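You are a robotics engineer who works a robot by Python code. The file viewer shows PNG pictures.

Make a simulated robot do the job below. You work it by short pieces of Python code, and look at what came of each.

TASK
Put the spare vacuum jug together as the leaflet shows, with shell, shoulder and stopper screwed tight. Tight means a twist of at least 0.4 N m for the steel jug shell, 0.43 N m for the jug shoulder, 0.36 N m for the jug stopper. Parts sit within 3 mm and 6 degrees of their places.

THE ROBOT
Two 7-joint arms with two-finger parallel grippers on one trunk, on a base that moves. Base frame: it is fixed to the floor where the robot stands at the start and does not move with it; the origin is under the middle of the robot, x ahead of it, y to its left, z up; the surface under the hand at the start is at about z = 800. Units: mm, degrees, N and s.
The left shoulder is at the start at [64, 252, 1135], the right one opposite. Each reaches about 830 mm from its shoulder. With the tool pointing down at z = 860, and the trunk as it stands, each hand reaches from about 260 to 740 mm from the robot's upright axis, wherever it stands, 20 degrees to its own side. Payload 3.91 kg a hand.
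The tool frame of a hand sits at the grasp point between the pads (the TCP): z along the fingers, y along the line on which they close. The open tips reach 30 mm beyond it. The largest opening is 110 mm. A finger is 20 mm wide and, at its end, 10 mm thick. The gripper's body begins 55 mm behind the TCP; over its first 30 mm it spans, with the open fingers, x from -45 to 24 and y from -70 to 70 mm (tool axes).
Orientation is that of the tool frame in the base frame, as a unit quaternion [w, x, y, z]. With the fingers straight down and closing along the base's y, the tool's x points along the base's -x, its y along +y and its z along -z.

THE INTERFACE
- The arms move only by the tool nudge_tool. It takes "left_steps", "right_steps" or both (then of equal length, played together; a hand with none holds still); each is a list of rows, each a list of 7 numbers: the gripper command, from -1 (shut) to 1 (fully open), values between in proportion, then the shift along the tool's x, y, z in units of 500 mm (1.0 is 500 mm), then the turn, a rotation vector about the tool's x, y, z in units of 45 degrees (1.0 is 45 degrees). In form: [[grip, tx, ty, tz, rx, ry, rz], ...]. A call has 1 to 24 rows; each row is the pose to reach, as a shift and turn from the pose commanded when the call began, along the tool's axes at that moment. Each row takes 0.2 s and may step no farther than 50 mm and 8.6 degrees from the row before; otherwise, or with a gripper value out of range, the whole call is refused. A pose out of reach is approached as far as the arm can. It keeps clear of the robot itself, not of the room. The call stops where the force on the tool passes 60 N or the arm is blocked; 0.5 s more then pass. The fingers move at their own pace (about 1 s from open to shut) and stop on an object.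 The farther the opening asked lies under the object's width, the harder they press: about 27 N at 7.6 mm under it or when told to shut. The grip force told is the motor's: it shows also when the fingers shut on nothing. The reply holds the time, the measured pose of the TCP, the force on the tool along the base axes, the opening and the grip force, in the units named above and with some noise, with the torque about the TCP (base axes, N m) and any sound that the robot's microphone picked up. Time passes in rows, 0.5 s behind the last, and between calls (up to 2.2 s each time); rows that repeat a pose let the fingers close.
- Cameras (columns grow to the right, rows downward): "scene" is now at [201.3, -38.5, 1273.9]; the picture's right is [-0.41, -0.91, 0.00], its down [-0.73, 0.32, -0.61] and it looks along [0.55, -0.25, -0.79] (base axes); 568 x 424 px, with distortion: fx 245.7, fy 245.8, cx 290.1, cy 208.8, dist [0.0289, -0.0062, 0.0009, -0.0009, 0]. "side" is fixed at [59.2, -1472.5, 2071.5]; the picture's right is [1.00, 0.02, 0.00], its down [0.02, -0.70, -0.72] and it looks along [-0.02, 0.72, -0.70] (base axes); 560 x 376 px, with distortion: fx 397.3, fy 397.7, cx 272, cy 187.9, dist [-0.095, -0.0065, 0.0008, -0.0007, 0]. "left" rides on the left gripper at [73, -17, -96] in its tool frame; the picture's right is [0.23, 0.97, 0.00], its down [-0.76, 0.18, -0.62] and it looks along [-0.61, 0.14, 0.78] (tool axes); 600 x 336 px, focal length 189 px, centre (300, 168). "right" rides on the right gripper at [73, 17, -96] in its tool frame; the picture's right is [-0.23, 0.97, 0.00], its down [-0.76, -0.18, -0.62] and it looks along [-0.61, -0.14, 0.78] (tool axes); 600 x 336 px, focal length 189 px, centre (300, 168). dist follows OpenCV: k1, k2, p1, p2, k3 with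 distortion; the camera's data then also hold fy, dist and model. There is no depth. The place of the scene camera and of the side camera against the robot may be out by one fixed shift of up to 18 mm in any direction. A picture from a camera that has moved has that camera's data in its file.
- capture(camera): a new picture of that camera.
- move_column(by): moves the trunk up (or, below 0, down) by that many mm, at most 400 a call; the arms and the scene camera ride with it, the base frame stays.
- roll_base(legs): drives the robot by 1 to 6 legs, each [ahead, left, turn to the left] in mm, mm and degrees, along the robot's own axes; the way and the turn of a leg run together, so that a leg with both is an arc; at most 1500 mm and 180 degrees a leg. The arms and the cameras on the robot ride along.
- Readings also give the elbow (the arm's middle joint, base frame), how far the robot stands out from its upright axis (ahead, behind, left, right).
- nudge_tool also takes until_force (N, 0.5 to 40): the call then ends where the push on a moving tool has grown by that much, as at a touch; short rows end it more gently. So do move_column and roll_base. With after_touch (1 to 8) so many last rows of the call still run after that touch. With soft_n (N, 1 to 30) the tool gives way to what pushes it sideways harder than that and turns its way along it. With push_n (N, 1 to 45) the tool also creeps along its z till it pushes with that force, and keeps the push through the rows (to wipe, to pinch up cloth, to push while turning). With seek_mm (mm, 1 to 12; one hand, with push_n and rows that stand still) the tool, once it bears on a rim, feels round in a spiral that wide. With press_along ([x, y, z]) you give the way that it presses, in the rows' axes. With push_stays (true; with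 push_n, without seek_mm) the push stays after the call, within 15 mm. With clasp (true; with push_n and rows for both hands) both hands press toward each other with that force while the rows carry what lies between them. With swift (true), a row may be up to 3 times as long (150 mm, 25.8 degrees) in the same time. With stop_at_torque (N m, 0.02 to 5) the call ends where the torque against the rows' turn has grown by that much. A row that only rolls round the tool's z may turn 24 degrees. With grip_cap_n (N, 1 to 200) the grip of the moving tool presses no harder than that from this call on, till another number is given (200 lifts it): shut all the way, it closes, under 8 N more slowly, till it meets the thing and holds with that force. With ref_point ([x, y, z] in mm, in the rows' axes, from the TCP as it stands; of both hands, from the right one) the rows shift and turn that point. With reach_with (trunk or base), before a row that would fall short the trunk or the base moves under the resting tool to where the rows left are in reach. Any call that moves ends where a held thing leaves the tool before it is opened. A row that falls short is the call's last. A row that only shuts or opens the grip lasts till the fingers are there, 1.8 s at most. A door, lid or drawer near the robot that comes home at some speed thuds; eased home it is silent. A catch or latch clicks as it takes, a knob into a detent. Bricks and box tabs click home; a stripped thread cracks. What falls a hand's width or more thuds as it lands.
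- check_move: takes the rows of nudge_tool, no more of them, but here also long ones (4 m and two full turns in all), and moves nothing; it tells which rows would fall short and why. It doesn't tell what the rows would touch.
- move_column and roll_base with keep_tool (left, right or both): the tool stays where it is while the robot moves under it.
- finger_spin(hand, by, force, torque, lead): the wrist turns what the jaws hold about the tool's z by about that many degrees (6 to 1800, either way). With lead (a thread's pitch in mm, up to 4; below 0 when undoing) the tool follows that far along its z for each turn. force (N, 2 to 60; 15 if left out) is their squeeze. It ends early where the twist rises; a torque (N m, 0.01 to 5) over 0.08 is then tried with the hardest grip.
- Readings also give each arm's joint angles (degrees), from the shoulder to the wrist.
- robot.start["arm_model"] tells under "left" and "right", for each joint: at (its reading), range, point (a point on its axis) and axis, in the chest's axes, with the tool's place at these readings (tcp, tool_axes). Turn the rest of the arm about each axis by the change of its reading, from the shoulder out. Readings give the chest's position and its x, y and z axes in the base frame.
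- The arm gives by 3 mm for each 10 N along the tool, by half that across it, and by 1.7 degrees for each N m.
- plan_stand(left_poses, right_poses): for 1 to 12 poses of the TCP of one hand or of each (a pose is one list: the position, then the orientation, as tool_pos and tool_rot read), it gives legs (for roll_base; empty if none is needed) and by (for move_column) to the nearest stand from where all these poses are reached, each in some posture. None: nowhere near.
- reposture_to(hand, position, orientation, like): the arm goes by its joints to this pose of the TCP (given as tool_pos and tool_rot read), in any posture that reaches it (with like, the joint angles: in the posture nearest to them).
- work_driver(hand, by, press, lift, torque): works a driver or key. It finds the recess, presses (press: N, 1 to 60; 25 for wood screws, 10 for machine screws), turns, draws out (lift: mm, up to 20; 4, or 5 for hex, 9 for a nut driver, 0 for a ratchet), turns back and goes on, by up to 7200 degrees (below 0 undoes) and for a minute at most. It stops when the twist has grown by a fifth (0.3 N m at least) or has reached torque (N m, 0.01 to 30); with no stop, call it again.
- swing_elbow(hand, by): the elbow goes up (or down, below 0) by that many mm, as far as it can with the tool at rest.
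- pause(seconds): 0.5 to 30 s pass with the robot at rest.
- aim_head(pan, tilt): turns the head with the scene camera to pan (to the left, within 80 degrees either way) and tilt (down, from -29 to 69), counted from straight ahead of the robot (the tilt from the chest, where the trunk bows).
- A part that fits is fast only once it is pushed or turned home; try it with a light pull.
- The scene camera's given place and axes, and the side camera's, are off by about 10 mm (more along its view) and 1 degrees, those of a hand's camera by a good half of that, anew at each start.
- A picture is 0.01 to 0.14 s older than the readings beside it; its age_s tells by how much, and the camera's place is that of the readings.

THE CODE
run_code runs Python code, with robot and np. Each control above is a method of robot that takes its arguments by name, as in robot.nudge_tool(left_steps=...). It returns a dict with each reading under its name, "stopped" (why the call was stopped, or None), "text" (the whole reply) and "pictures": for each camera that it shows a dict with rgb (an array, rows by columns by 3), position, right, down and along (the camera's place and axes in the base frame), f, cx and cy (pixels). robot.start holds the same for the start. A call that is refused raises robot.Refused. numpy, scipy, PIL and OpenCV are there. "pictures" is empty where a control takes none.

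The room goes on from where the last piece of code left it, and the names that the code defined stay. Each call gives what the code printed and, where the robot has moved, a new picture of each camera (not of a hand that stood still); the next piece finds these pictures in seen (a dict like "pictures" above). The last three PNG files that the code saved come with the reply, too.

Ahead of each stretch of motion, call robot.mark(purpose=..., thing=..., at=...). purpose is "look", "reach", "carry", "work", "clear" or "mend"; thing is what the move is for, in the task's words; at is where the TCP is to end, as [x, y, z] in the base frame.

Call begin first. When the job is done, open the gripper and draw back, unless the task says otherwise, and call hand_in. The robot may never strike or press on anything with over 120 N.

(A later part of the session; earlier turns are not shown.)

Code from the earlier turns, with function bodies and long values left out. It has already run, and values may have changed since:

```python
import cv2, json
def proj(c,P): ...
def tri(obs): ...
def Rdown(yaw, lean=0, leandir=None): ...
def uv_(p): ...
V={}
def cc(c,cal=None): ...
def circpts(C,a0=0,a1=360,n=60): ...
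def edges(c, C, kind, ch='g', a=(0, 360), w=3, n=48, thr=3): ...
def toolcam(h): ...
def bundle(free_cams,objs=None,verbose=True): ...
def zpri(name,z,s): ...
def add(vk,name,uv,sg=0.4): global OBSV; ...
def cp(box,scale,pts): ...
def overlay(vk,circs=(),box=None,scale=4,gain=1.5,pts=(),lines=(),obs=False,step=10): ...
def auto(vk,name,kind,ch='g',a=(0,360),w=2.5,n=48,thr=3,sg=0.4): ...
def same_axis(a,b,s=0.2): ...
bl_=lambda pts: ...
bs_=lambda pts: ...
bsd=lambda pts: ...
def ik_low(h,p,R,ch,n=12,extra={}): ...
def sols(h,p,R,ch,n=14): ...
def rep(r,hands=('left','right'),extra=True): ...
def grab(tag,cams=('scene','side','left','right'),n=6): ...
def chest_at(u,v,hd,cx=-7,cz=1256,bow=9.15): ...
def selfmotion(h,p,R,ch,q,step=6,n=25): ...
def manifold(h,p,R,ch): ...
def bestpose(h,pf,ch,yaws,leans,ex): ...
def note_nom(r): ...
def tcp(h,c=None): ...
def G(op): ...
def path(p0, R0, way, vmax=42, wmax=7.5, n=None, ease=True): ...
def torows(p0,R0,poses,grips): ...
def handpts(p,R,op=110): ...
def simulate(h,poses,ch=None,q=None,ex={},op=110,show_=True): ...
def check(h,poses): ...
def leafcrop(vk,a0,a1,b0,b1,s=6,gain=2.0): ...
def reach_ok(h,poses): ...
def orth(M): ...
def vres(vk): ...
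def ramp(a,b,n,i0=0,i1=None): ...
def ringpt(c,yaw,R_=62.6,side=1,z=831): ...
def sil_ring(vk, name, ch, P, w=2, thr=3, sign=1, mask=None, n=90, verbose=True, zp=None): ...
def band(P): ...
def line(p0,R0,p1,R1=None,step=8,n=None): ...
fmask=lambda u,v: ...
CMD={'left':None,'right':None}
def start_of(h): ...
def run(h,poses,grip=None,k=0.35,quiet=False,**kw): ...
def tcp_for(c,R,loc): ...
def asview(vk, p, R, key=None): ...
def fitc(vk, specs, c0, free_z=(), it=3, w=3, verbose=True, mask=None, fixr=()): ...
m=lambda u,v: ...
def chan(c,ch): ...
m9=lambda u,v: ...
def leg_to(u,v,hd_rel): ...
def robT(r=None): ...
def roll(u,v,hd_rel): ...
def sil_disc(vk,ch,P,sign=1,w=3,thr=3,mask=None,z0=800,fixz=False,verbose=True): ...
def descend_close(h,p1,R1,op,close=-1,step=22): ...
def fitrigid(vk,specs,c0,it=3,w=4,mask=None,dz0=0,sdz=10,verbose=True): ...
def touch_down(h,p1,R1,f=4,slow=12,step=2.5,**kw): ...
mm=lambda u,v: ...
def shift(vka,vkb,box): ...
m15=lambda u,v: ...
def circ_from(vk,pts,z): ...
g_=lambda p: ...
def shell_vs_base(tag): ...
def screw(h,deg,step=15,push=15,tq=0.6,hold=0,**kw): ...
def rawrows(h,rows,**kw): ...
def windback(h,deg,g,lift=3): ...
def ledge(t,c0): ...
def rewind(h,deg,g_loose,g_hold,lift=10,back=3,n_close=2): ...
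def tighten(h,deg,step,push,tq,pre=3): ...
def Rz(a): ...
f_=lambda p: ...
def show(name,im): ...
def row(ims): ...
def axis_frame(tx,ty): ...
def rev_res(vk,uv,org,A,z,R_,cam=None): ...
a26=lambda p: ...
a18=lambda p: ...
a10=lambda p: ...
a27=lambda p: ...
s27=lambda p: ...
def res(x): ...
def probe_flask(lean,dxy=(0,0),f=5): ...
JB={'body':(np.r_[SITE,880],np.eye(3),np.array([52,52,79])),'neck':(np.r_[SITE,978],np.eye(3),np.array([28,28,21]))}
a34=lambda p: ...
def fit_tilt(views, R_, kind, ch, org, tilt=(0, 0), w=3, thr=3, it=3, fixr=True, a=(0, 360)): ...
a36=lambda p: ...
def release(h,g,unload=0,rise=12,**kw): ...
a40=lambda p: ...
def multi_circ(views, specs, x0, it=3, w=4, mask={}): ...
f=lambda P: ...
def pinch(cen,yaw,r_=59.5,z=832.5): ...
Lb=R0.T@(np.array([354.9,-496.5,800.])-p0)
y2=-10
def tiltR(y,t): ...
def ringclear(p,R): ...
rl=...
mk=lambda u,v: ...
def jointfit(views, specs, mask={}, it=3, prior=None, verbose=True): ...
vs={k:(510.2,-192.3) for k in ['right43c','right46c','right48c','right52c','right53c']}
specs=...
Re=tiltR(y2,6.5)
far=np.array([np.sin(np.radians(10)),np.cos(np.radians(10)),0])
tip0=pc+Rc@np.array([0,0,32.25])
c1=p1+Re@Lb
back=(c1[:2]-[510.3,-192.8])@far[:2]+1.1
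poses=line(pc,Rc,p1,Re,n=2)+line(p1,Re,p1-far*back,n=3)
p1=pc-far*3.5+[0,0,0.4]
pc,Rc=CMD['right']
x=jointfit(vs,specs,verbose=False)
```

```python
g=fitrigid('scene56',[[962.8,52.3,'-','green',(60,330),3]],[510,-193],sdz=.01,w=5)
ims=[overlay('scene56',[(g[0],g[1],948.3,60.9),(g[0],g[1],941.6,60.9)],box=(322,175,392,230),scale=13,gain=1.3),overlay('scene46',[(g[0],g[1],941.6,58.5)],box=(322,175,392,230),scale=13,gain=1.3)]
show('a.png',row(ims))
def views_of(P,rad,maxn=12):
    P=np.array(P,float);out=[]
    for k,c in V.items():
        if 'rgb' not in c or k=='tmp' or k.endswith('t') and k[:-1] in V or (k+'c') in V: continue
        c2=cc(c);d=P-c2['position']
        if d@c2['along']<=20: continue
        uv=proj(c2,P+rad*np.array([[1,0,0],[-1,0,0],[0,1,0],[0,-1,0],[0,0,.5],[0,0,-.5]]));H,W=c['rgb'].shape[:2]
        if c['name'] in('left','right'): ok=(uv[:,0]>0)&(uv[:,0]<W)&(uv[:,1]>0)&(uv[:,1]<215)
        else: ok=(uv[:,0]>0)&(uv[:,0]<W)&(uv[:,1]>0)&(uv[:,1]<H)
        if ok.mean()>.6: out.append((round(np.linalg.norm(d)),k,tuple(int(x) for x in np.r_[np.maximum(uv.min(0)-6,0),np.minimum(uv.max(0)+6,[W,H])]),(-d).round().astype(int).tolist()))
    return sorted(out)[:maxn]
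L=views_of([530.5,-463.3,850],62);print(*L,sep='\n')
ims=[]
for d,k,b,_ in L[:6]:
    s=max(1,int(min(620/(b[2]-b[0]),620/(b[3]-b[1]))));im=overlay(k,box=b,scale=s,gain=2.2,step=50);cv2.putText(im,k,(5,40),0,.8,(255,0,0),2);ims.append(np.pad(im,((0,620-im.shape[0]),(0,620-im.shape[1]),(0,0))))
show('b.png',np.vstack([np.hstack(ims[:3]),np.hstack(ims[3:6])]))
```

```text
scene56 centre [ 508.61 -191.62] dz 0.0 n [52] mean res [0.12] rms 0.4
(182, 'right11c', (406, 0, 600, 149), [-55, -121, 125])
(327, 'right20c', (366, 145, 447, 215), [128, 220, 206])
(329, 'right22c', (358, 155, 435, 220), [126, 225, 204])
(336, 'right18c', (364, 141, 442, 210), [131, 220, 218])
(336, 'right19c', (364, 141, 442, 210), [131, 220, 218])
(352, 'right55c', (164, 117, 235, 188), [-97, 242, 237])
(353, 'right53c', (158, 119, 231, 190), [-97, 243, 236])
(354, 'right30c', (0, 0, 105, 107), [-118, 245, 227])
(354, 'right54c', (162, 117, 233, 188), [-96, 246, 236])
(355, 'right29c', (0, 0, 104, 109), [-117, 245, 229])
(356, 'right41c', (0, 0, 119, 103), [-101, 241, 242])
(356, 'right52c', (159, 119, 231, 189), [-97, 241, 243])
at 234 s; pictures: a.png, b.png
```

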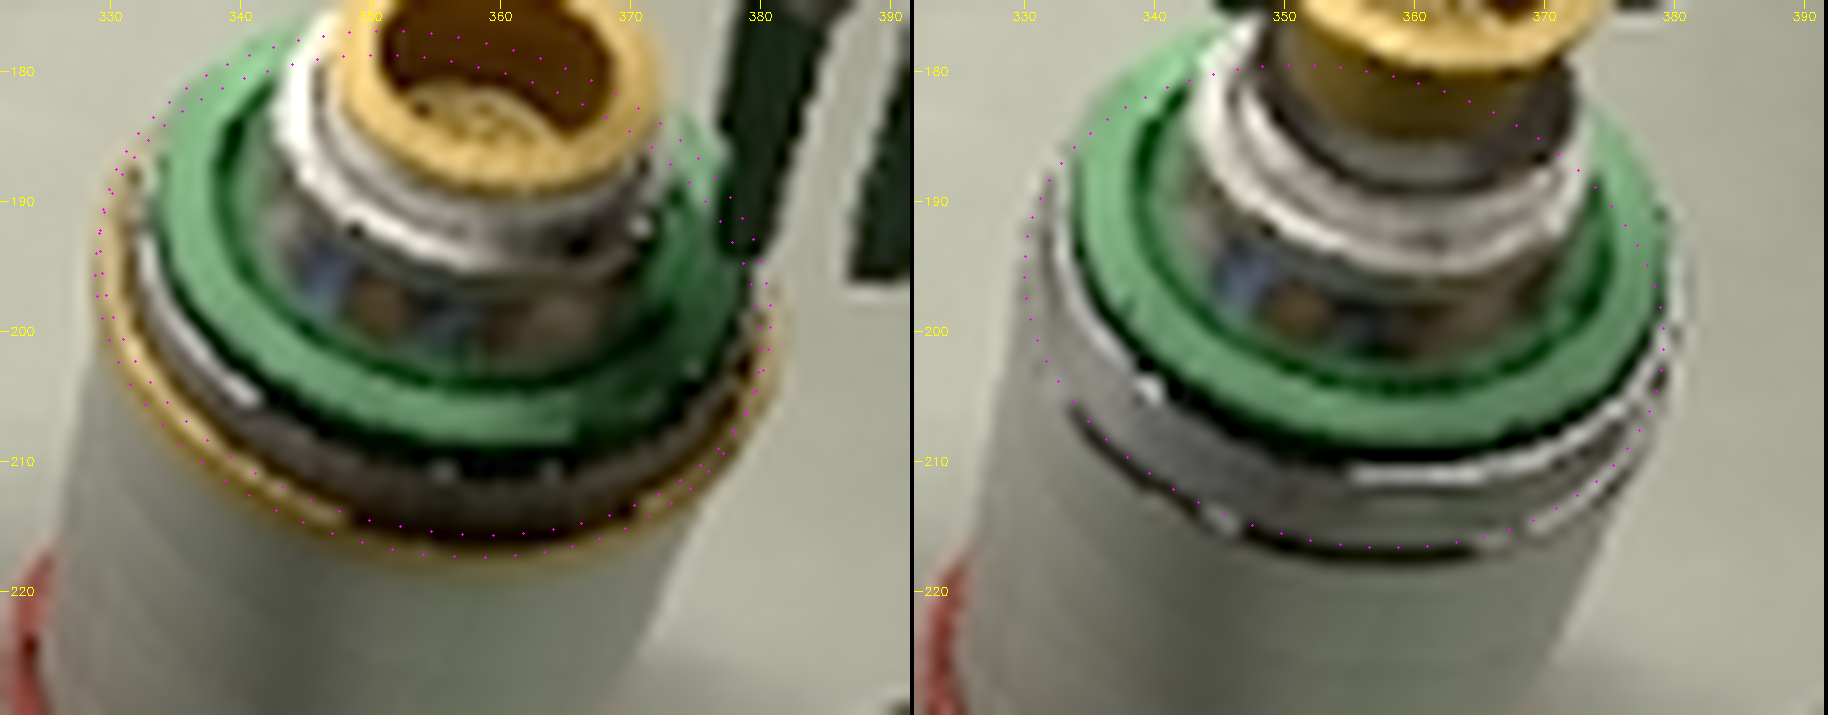

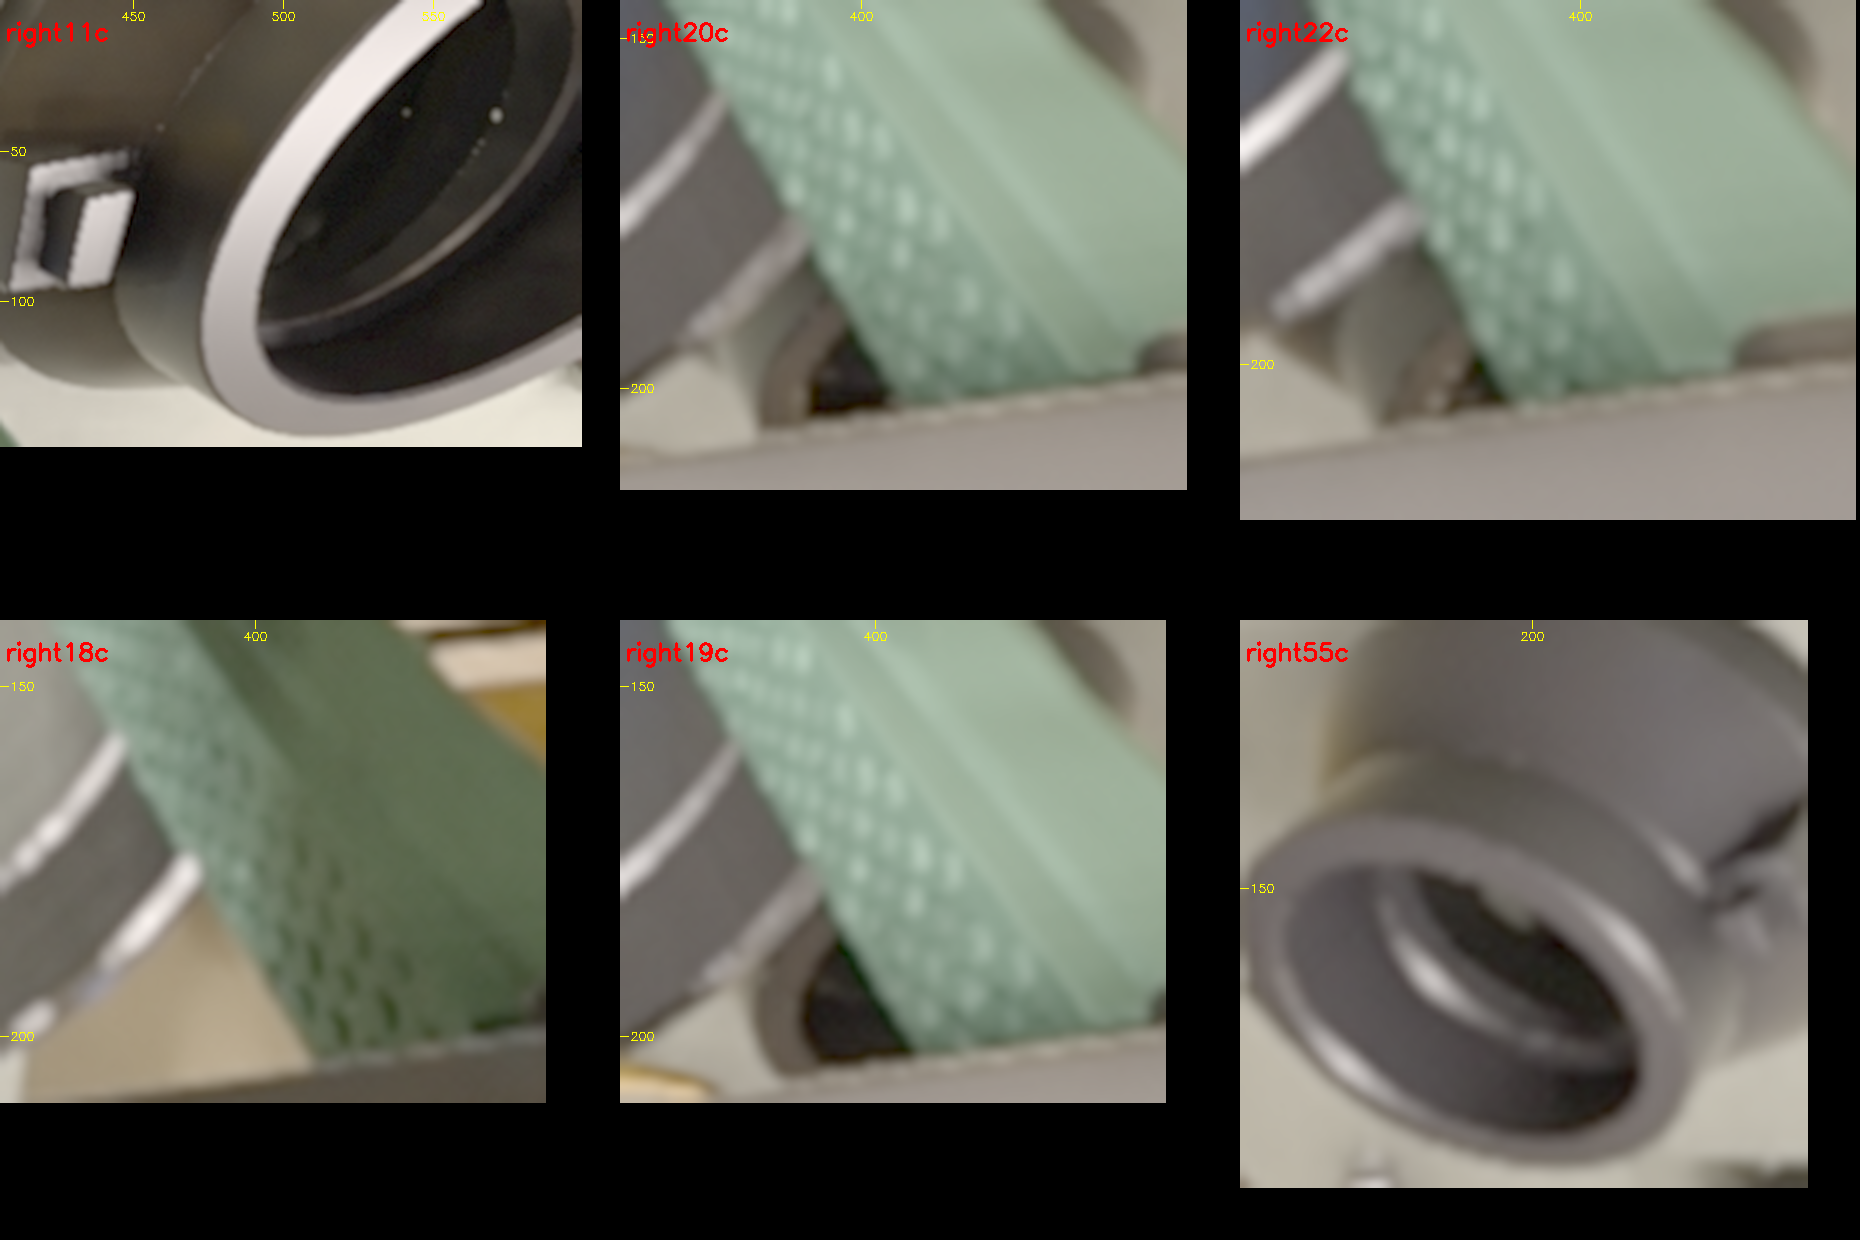

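```python
def gallery(P,rad,keys,size=620,gain=2.2,cols=3,**kw):
    ims=[];P=np.array(P,float)
    for k in keys:
        c=cc(V[k]);H,W=c['rgb'].shape[:2]
        uv=proj(c,P+rad*np.array([[1,0,0],[-1,0,0],[0,1,0],[0,-1,0],[0,0,.7],[0,0,-.7]]))
        b=tuple(int(x) for x in np.r_[np.clip(uv.min(0)-4,0,[W-20,H-20]),np.clip(uv.max(0)+4,20,[W,H])])
        s=max(1,int(min(size/(b[2]-b[0]),size/(b[3]-b[1]))));im=overlay(k,box=b,scale=s,gain=gain,step=10 if s>=6 else 50,**kw)[:size,:size].copy();cv2.putText(im,k,(5,im.shape[0]-10),0,.7,(255,0,0),2)
        ims.append(np.pad(im,((0,size-im.shape[0]),(0,size-im.shape[1]),(0,0))))
    while len(ims)%cols: ims.append(np.zeros_like(ims[0]))
    return np.vstack([np.hstack(ims[i:i+cols]) for i in range(0,len(ims),cols)])
show('a.png',gallery([530.5,-463.3,845],66,['right41c','right43c','right47c','right48c','right34c','right10']))
show('b.png',row([overlay('right11c',box=(370,0,600,160),scale=5,gain=2.4),overlay('right41c',box=(70,25,150,105),scale=9,gain=2.6)]))
print([x[:2] for x in views_of([530.5,-463.3,850],40,40)])
```

```text
[(182, 'right11c'), (327, 'right20c'), (329, 'right22c'), (336, 'right18c'), (336, 'right19c'), (352, 'right55c'), (353, 'right53c'), (354, 'right30c'), (354, 'right54c'), (355, 'right29c'), (356, 'right41c'), (356, 'right52c'), (357, 'right42c'), (361, 'right56c'), (365, 'right43c'), (373, 'right40c'), (374, 'right31c'), (382, 'right47c'), (397, 'right49c'), (398, 'right48c'), (399, 'right46c'), (415, 'right28c'), (453, 'right0'), (470, 'right10'), (520, 'right3'), (533, 'right1'), (566, 'left4'), (621, 'left1'), (688, 'scene0'), (783, 'scene12'), (783, 'scene15'), (783, 'scene29'), (783, 'scene30'), (783, 'scene31'), (784, 'scene10'), (784, 'scene14'), (784, 'scene16'), (784, 'scene18'), (784, 'scene19'),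 (784, 'scene20')]
at 234 s; pictures: a.png, b.png
```

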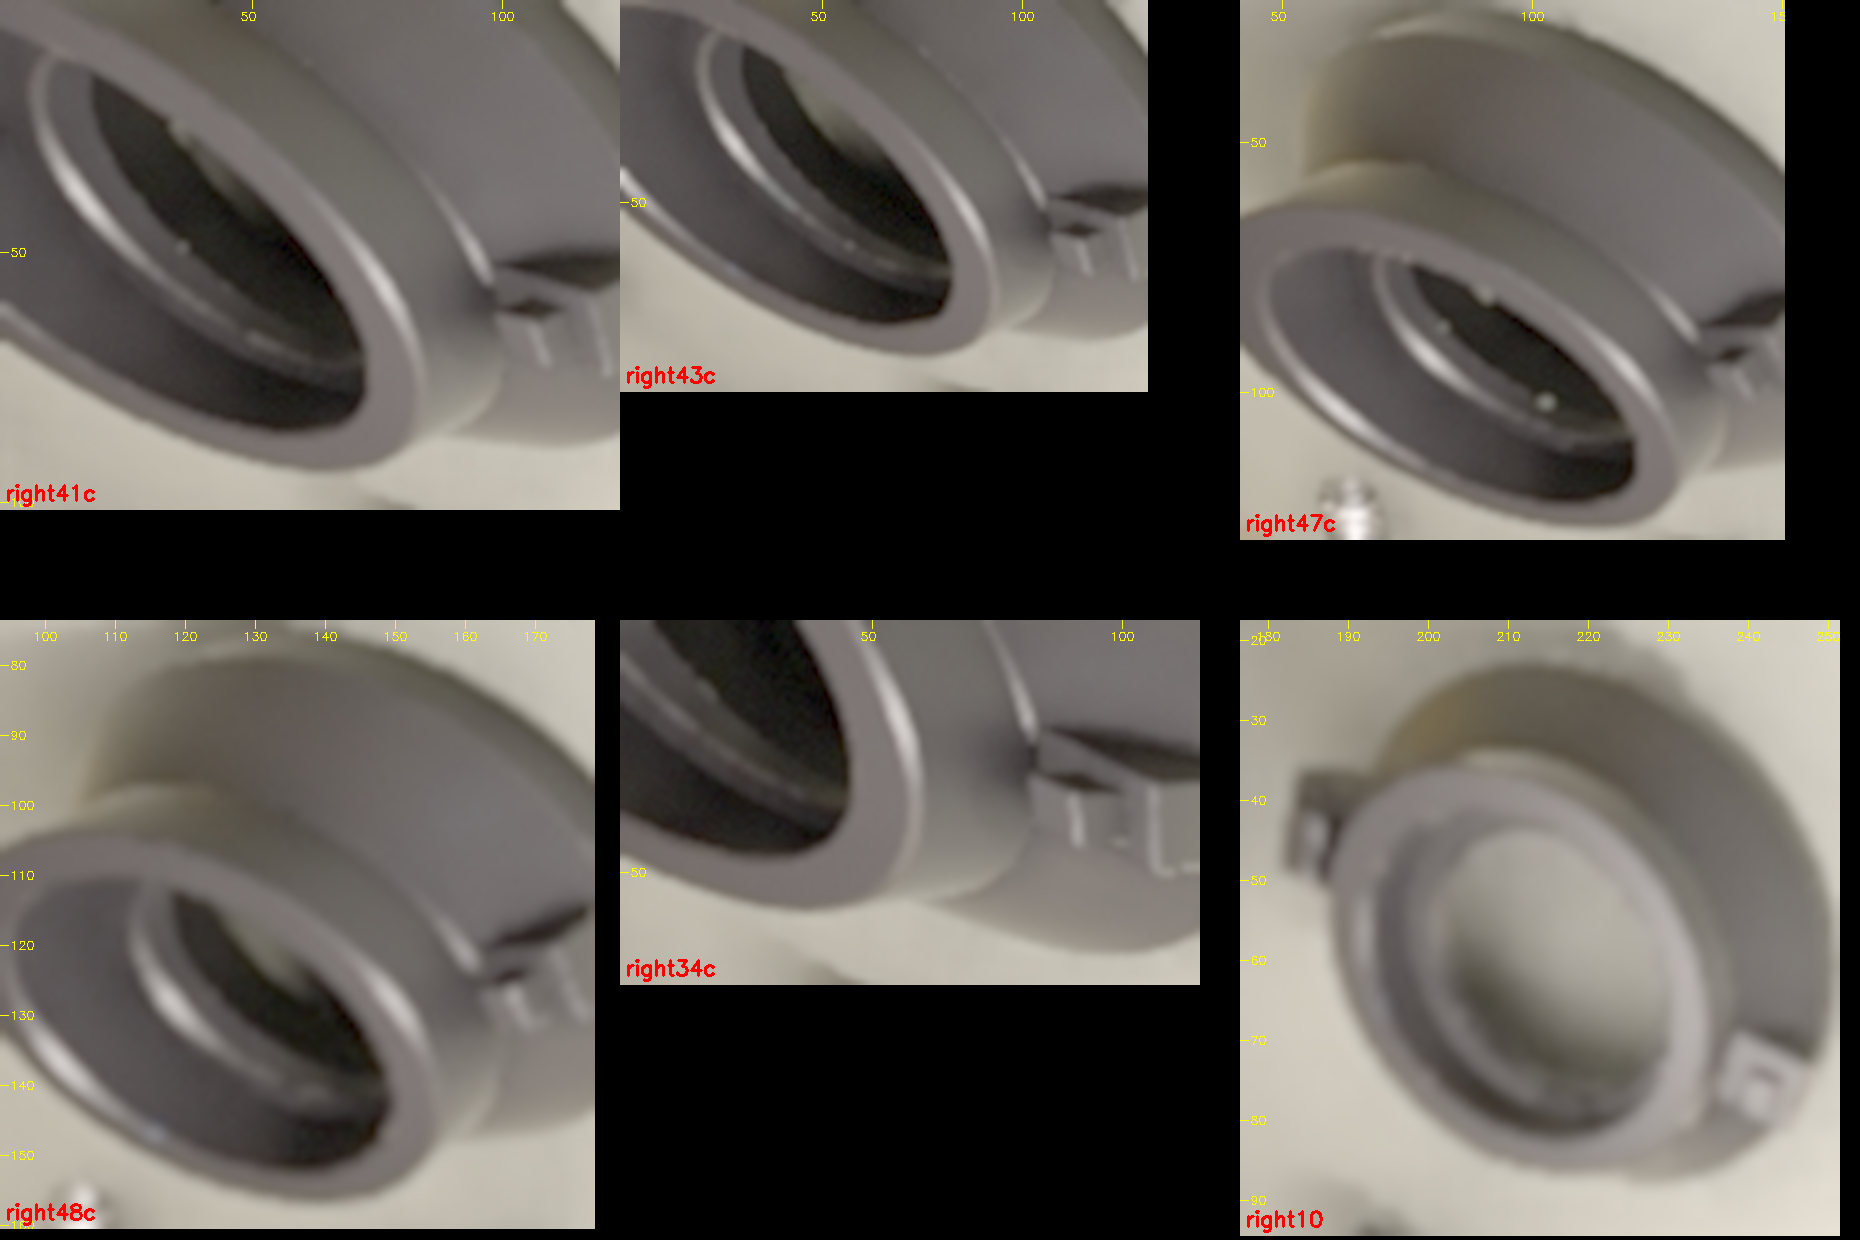

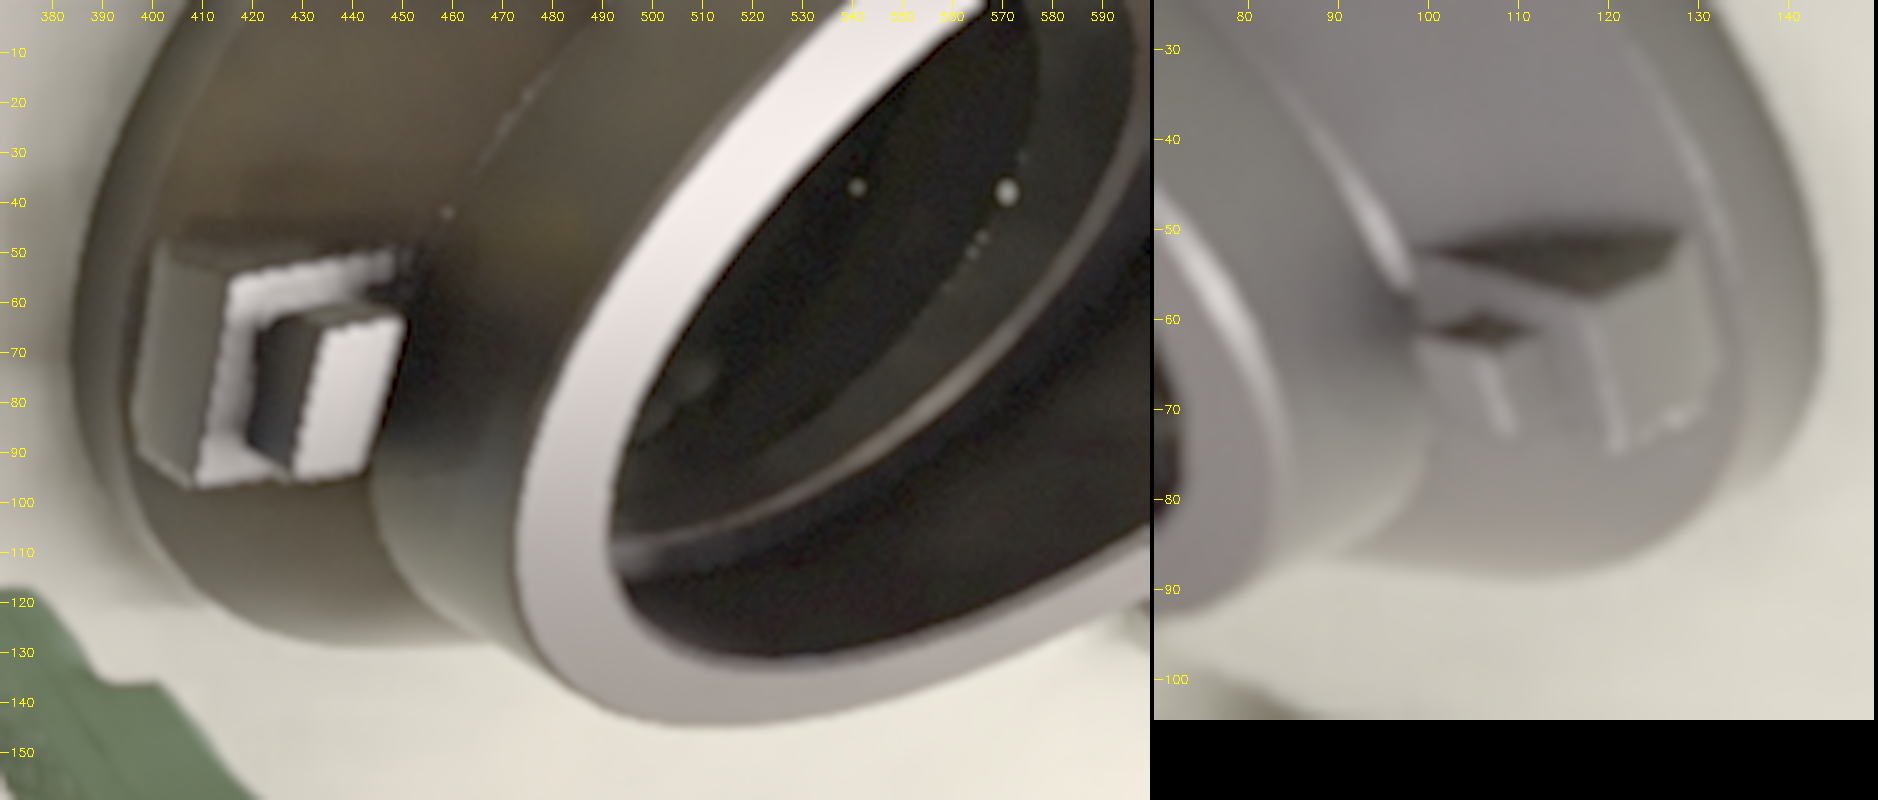

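```python
JB['body']=(np.array([510.2,-192.7,881.]),np.eye(3),np.array([55,55,82]))
p0,R0=CMD['right'];Rh=Rdown(80);ph=np.array([530.5,-463.4,920.])
way=[(p0+[2,-22,14],Rdown(-4)),(np.array([518,-370,1000.]),Rdown(38)),(ph+[-1,10,26],Rdown(72)),(ph,Rh)]
poses=path(p0,R0,way,wmax=8.3)
q=simulate('right',poses,ex={**JB},op=60)
# look ahead: carry while winding the wrist to yaw 200
pg=np.array([530.5,-463.4,888.]);pj=np.array([510.2,-192.7,1052.])
way2=[(pg+[0,3,40],Rdown(88)),(np.array([524,-390,1040.]),Rdown(125)),(np.array([515,-290,1100.]),Rdown(160)),(pj+[0,-3,44],Rdown(190)),(pj,Rdown(200))]
simulate('right',path(pg,Rh,way2,wmax=8.3),q=q,ex={**JB},op=84)
robot.mark(purpose='reach',thing='jug shoulder',at=[float(x) for x in pg])
if reach_ok('right',poses):
    run('right',poses,ramp(G(12),G(100),len(poses),3,10))
    grab('57',('right',));asview('right57',*CMD['right'],key='right57c')
    show('a.png',overlay('right57c',[(530.5,-463.4,876.5,42),(530.5,-463.4,876.5,34.5),(530.5,-463.4,800,59)],box=(220,0,400,200),scale=7,gain=2.2))
```

```text
rows 13 end q [ 37. 101. -65. 108.  89. -54. -36.] elbow [ 331. -612. 1293.] {'leaflet': (143, 0), 'cabinet': (75, 7), 'wall': (177, 12), 'counter': (90, 12), 'body': (26, 0), 'neck': (1, 0)}
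rows 16 end q [  58.   60.  -42.  117.   77. -108. -119.] elbow [ 434. -478. 1151.] {'leaflet': (91, 15), 'cabinet': (30, 8), 'wall': (178, 0), 'counter': (83, 0), 'body': (59, 15), 'neck': (21, 15)}
t 236.7 right tcp [ 531.3 -465.2  919.9] err [ 0.8 -1.8 -0.1] [-0.1  0.2 -0.2] rd-cam [-1.2  0.9  1.5]
  F [0.3, 0.3, -0.3] T [-0.01, 0.01, -0.01] open 100.4 grip 0.0 q [36, 101, -63, 107, 90, -54, -37] elbow [333, -612, 1295]
  | right joints allow a turn about the tool's z of: [200.0, -130.0]
at 237 s; pictures: scene, right, side, a.png
```

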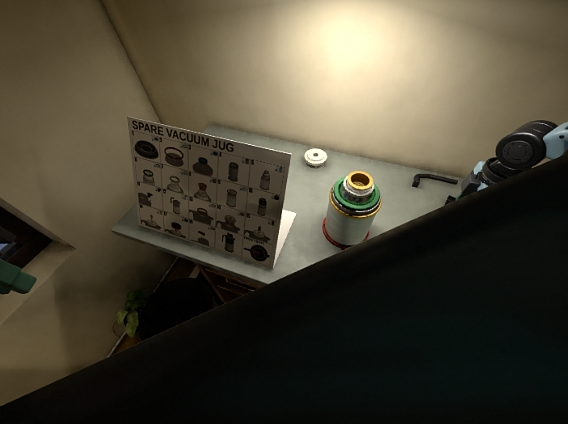

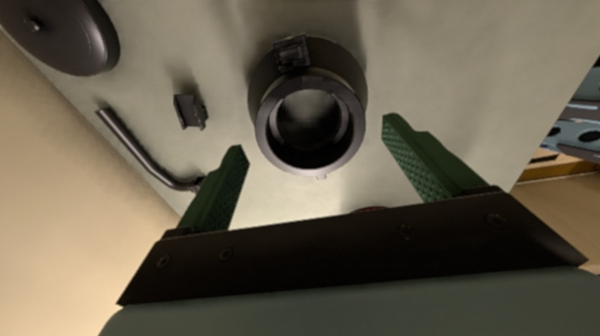

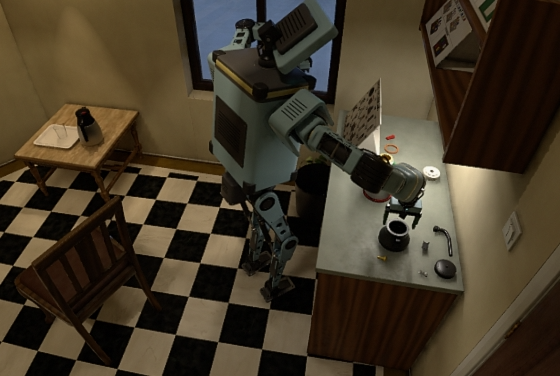

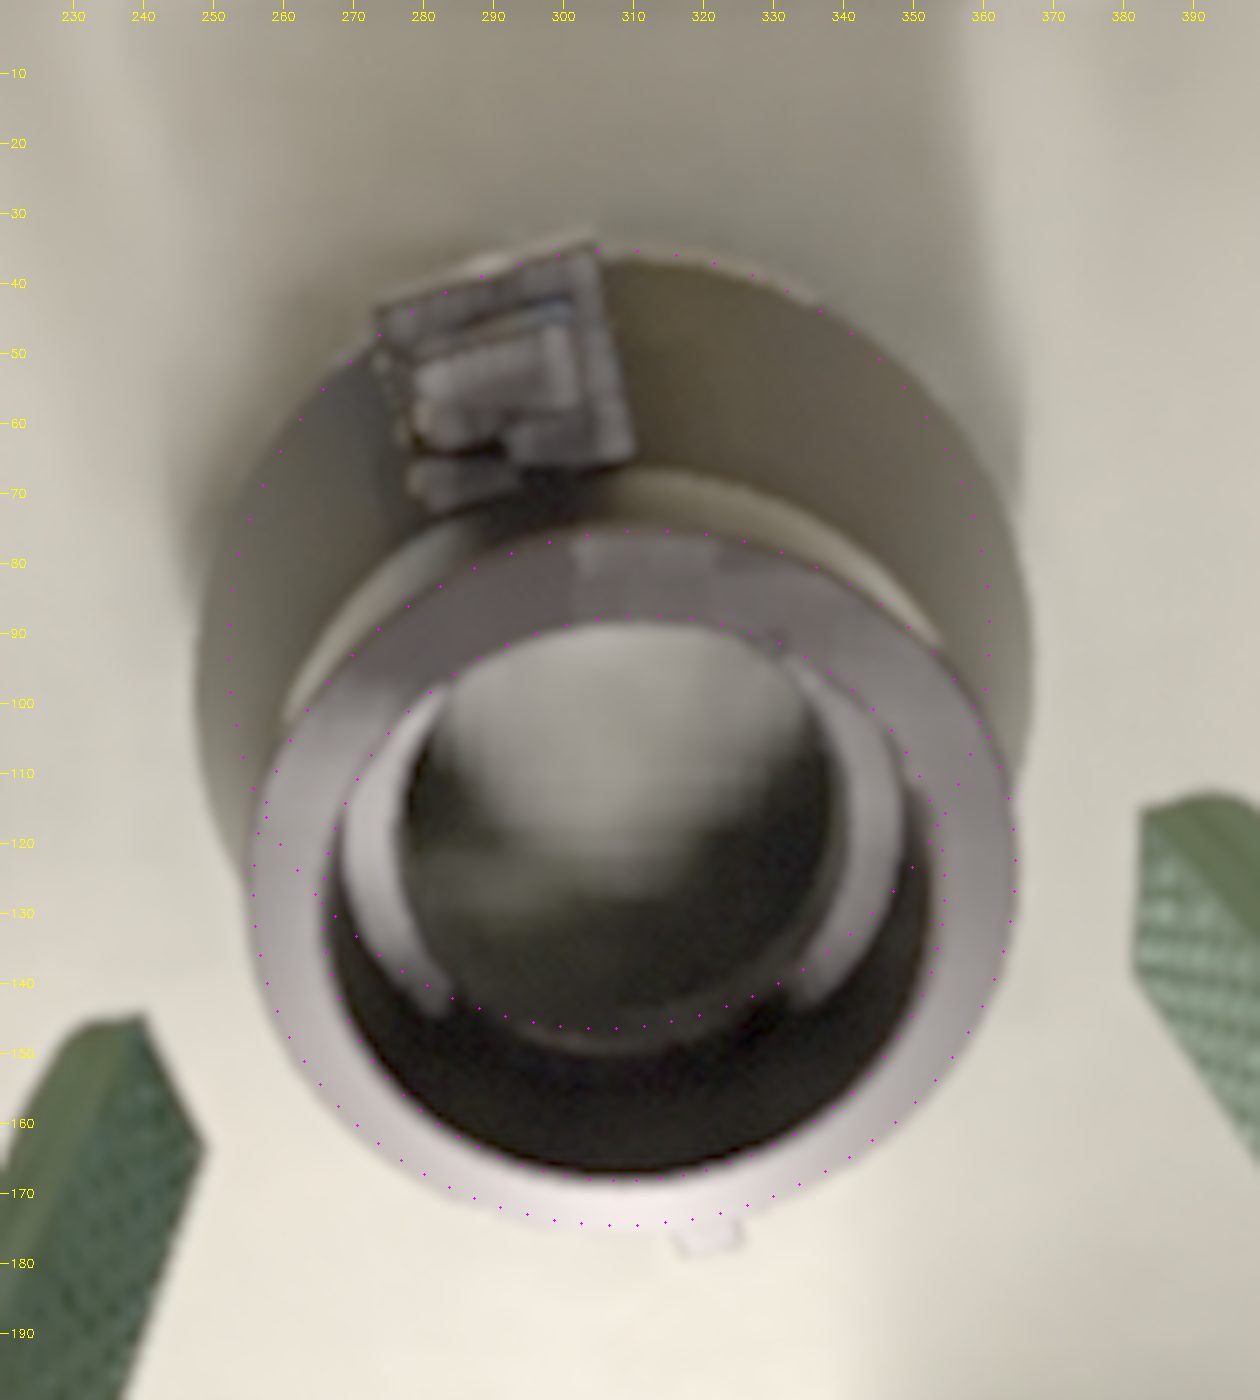

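```python
c57=cc(V['right57c']);c11=cc(V['right11c']);c41=cc(V['right41c']);c48=cc(V['right48c']);c10=cc(V['right10'])
xs=multi_circ(['right57c'],[('+','g',4,(0,170),876.5,2),('-','g',3,(-60,0),876.5,3),('-','g',3,(160,210),876.5,3)],[530.5,-463.4,34,42.3])
SC=np.array([*xs[:2],0])
def pol(X): d=X[:2]-SC[:2];return 'r %.1f az %.1f z %.1f'%(np.linalg.norm(d),np.degrees(np.arctan2(d[1],d[0])),X[2])
# -y lug
for nm,a_,b_ in [('lug outer -x',(305,34),(416,55.5)),('lug outer +x',(273,43.5),(408,97)),('peg outer -x',(301,46),(434.5,64.5)),('peg outer +x',(279,52),(428.5,95)),('peg inner -x',(302.5,57.5),(450,62.5)),('peg inner +x',(281,63.5),(442.5,93.5))]:
    X,e_=tri([(c57,*a_),(c11,*b_)]);print(nm,X.round(1),pol(X),np.round(e_,2))
for nm,a_,b_ in [('far peg outer +x',(317,179),(109,73)),('far peg outer -x',(326,177),(106,63.5))]:
    X,e_=tri([(c57,*a_),(c41,*b_)]);print(nm,X.round(1),pol(X),np.round(e_,2))
show('a.png',row([overlay('right57c',box=(262,22,322,82),scale=14,gain=2.4),overlay('right57c',box=(160,80,220,140),scale=14,gain=2.4)]))
show('b.png',overlay('right57c',box=(85,90,225,210),scale=10,gain=2.4))
```

```text
[ 530.52 -464.05   35.66   41.3 ] [54, 60, 36] [-0.05, 0.04, -0.1] 0.43
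lug outer -x [ 511.2 -523.3  849.5] r 62.4 az -108.0 z 849.5 [1.16 1.16]
lug outer +x [ 534.2 -527.2  850.3] r 63.2 az -86.7 z 850.3 [1.34 1.34]
peg outer -x [ 516.  -518.7  860.1] r 56.6 az -104.9 z 860.1 [0.86 0.86]
peg outer +x [ 530.8 -521.7  862.9] r 57.6 az -89.7 z 862.9 [1.06 1.06]
peg inner -x [ 517.2 -512.1  861.7] r 49.9 az -105.5 z 861.7 [0.45 0.45]
peg inner +x [ 532.1 -514.9  864. ] r 50.9 az -88.2 z 864.0 [0.66 0.66]
far peg outer +x [ 545.1 -404.4  863.2] r 61.4 az 76.2 z 863.2 [0.99 0.99]
far peg outer -x [ 535.5 -403.3  863. ] r 60.9 az 85.3 z 863.0 [0.72 0.72]
at 237 s; pictures: a.png, b.png
```

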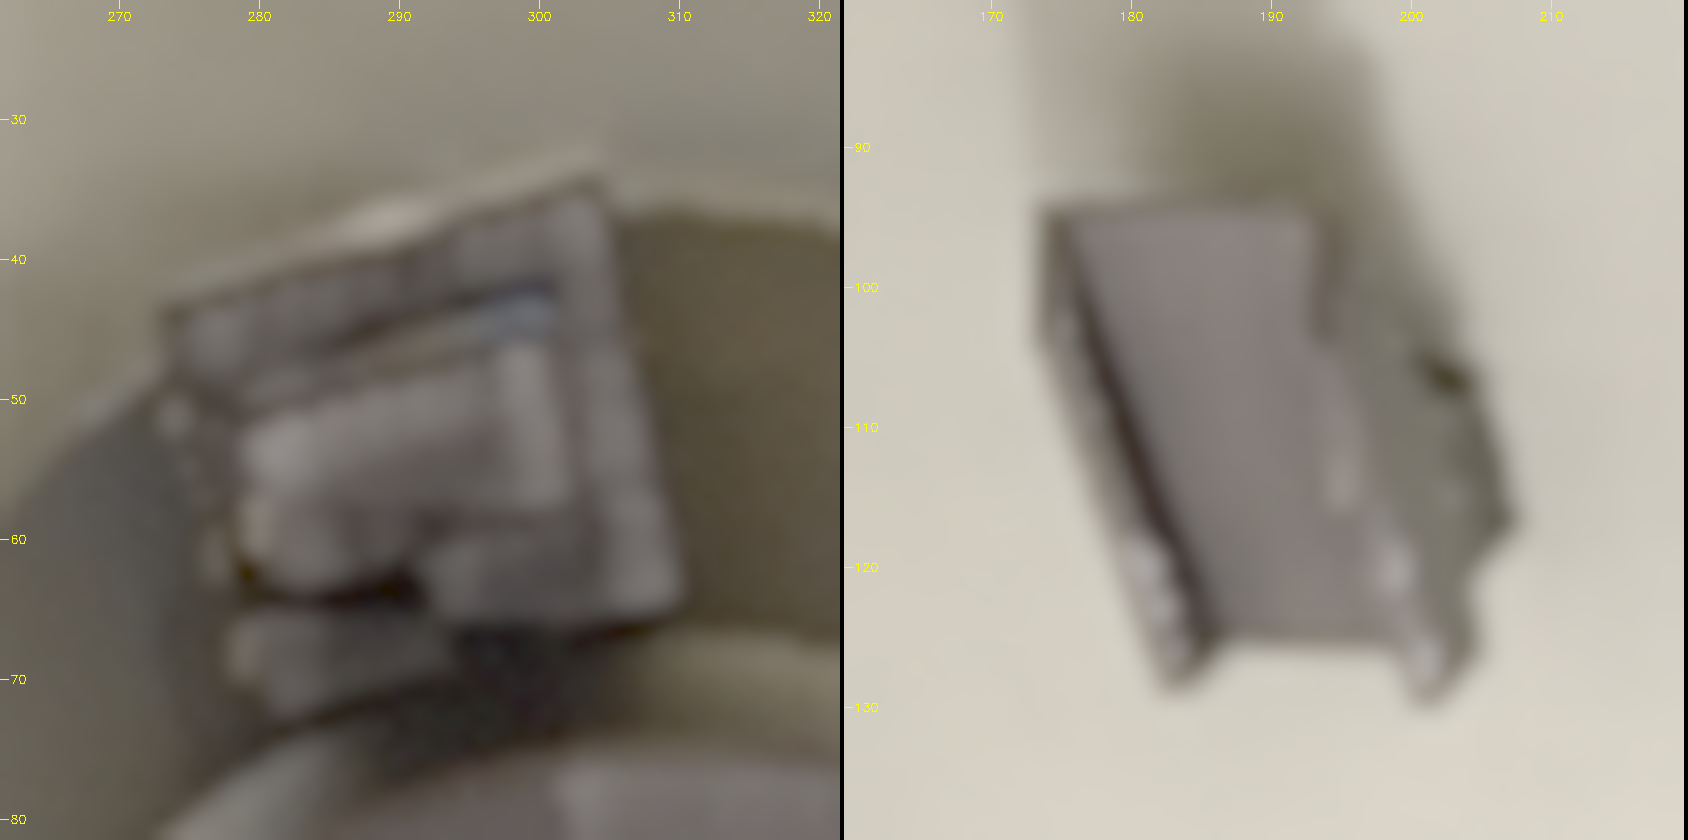

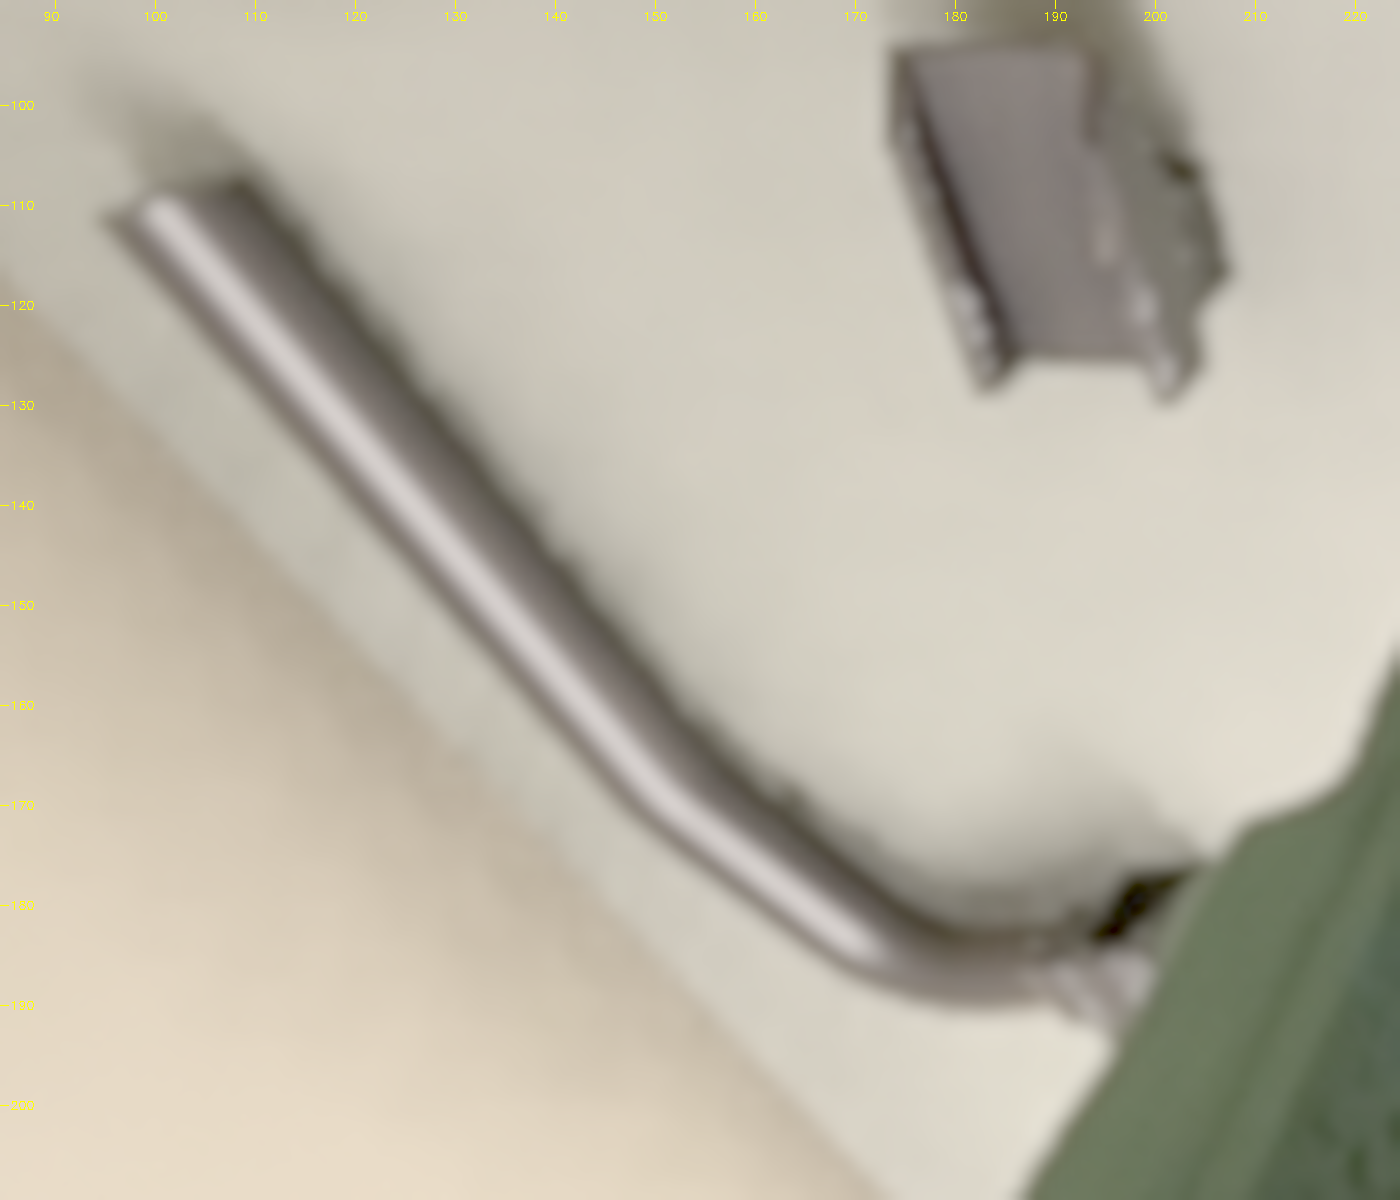

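```python
pg=np.array([530.5,-463.7,890.5])
r=descend_close('right',pg,Rh,G(97),close=-1)
grab('58',('right',));asview('right58',*CMD['right'],key='right58c')
show('a.png',overlay('right58c',[(530.5,-463.7,876.5,42.3),(530.5,-463.7,876.5,34.2),(530.5,-463.7,800,59)],box=(220,20,400,220),scale=7,gain=2.2))
```

```text
t 238.5 right tcp [ 530.6 -463.6  890. ] err [ 0.1  0.1 -0.5] [-0.2 -0.1 -0.1] rd-cam [-1.2 -0.2  0.7]
  F [-0.5, 0.7, 0.4] T [0.03, -0.08, -0.01] open 87.6 grip 27.1 q [34, 98, -65, 105, 87, -51, -36] elbow [339, -606, 1278]
  | right joints allow a turn about the tool's z of: [200.0, -130.0]
at 239 s; pictures: scene, right, side, a.png
```

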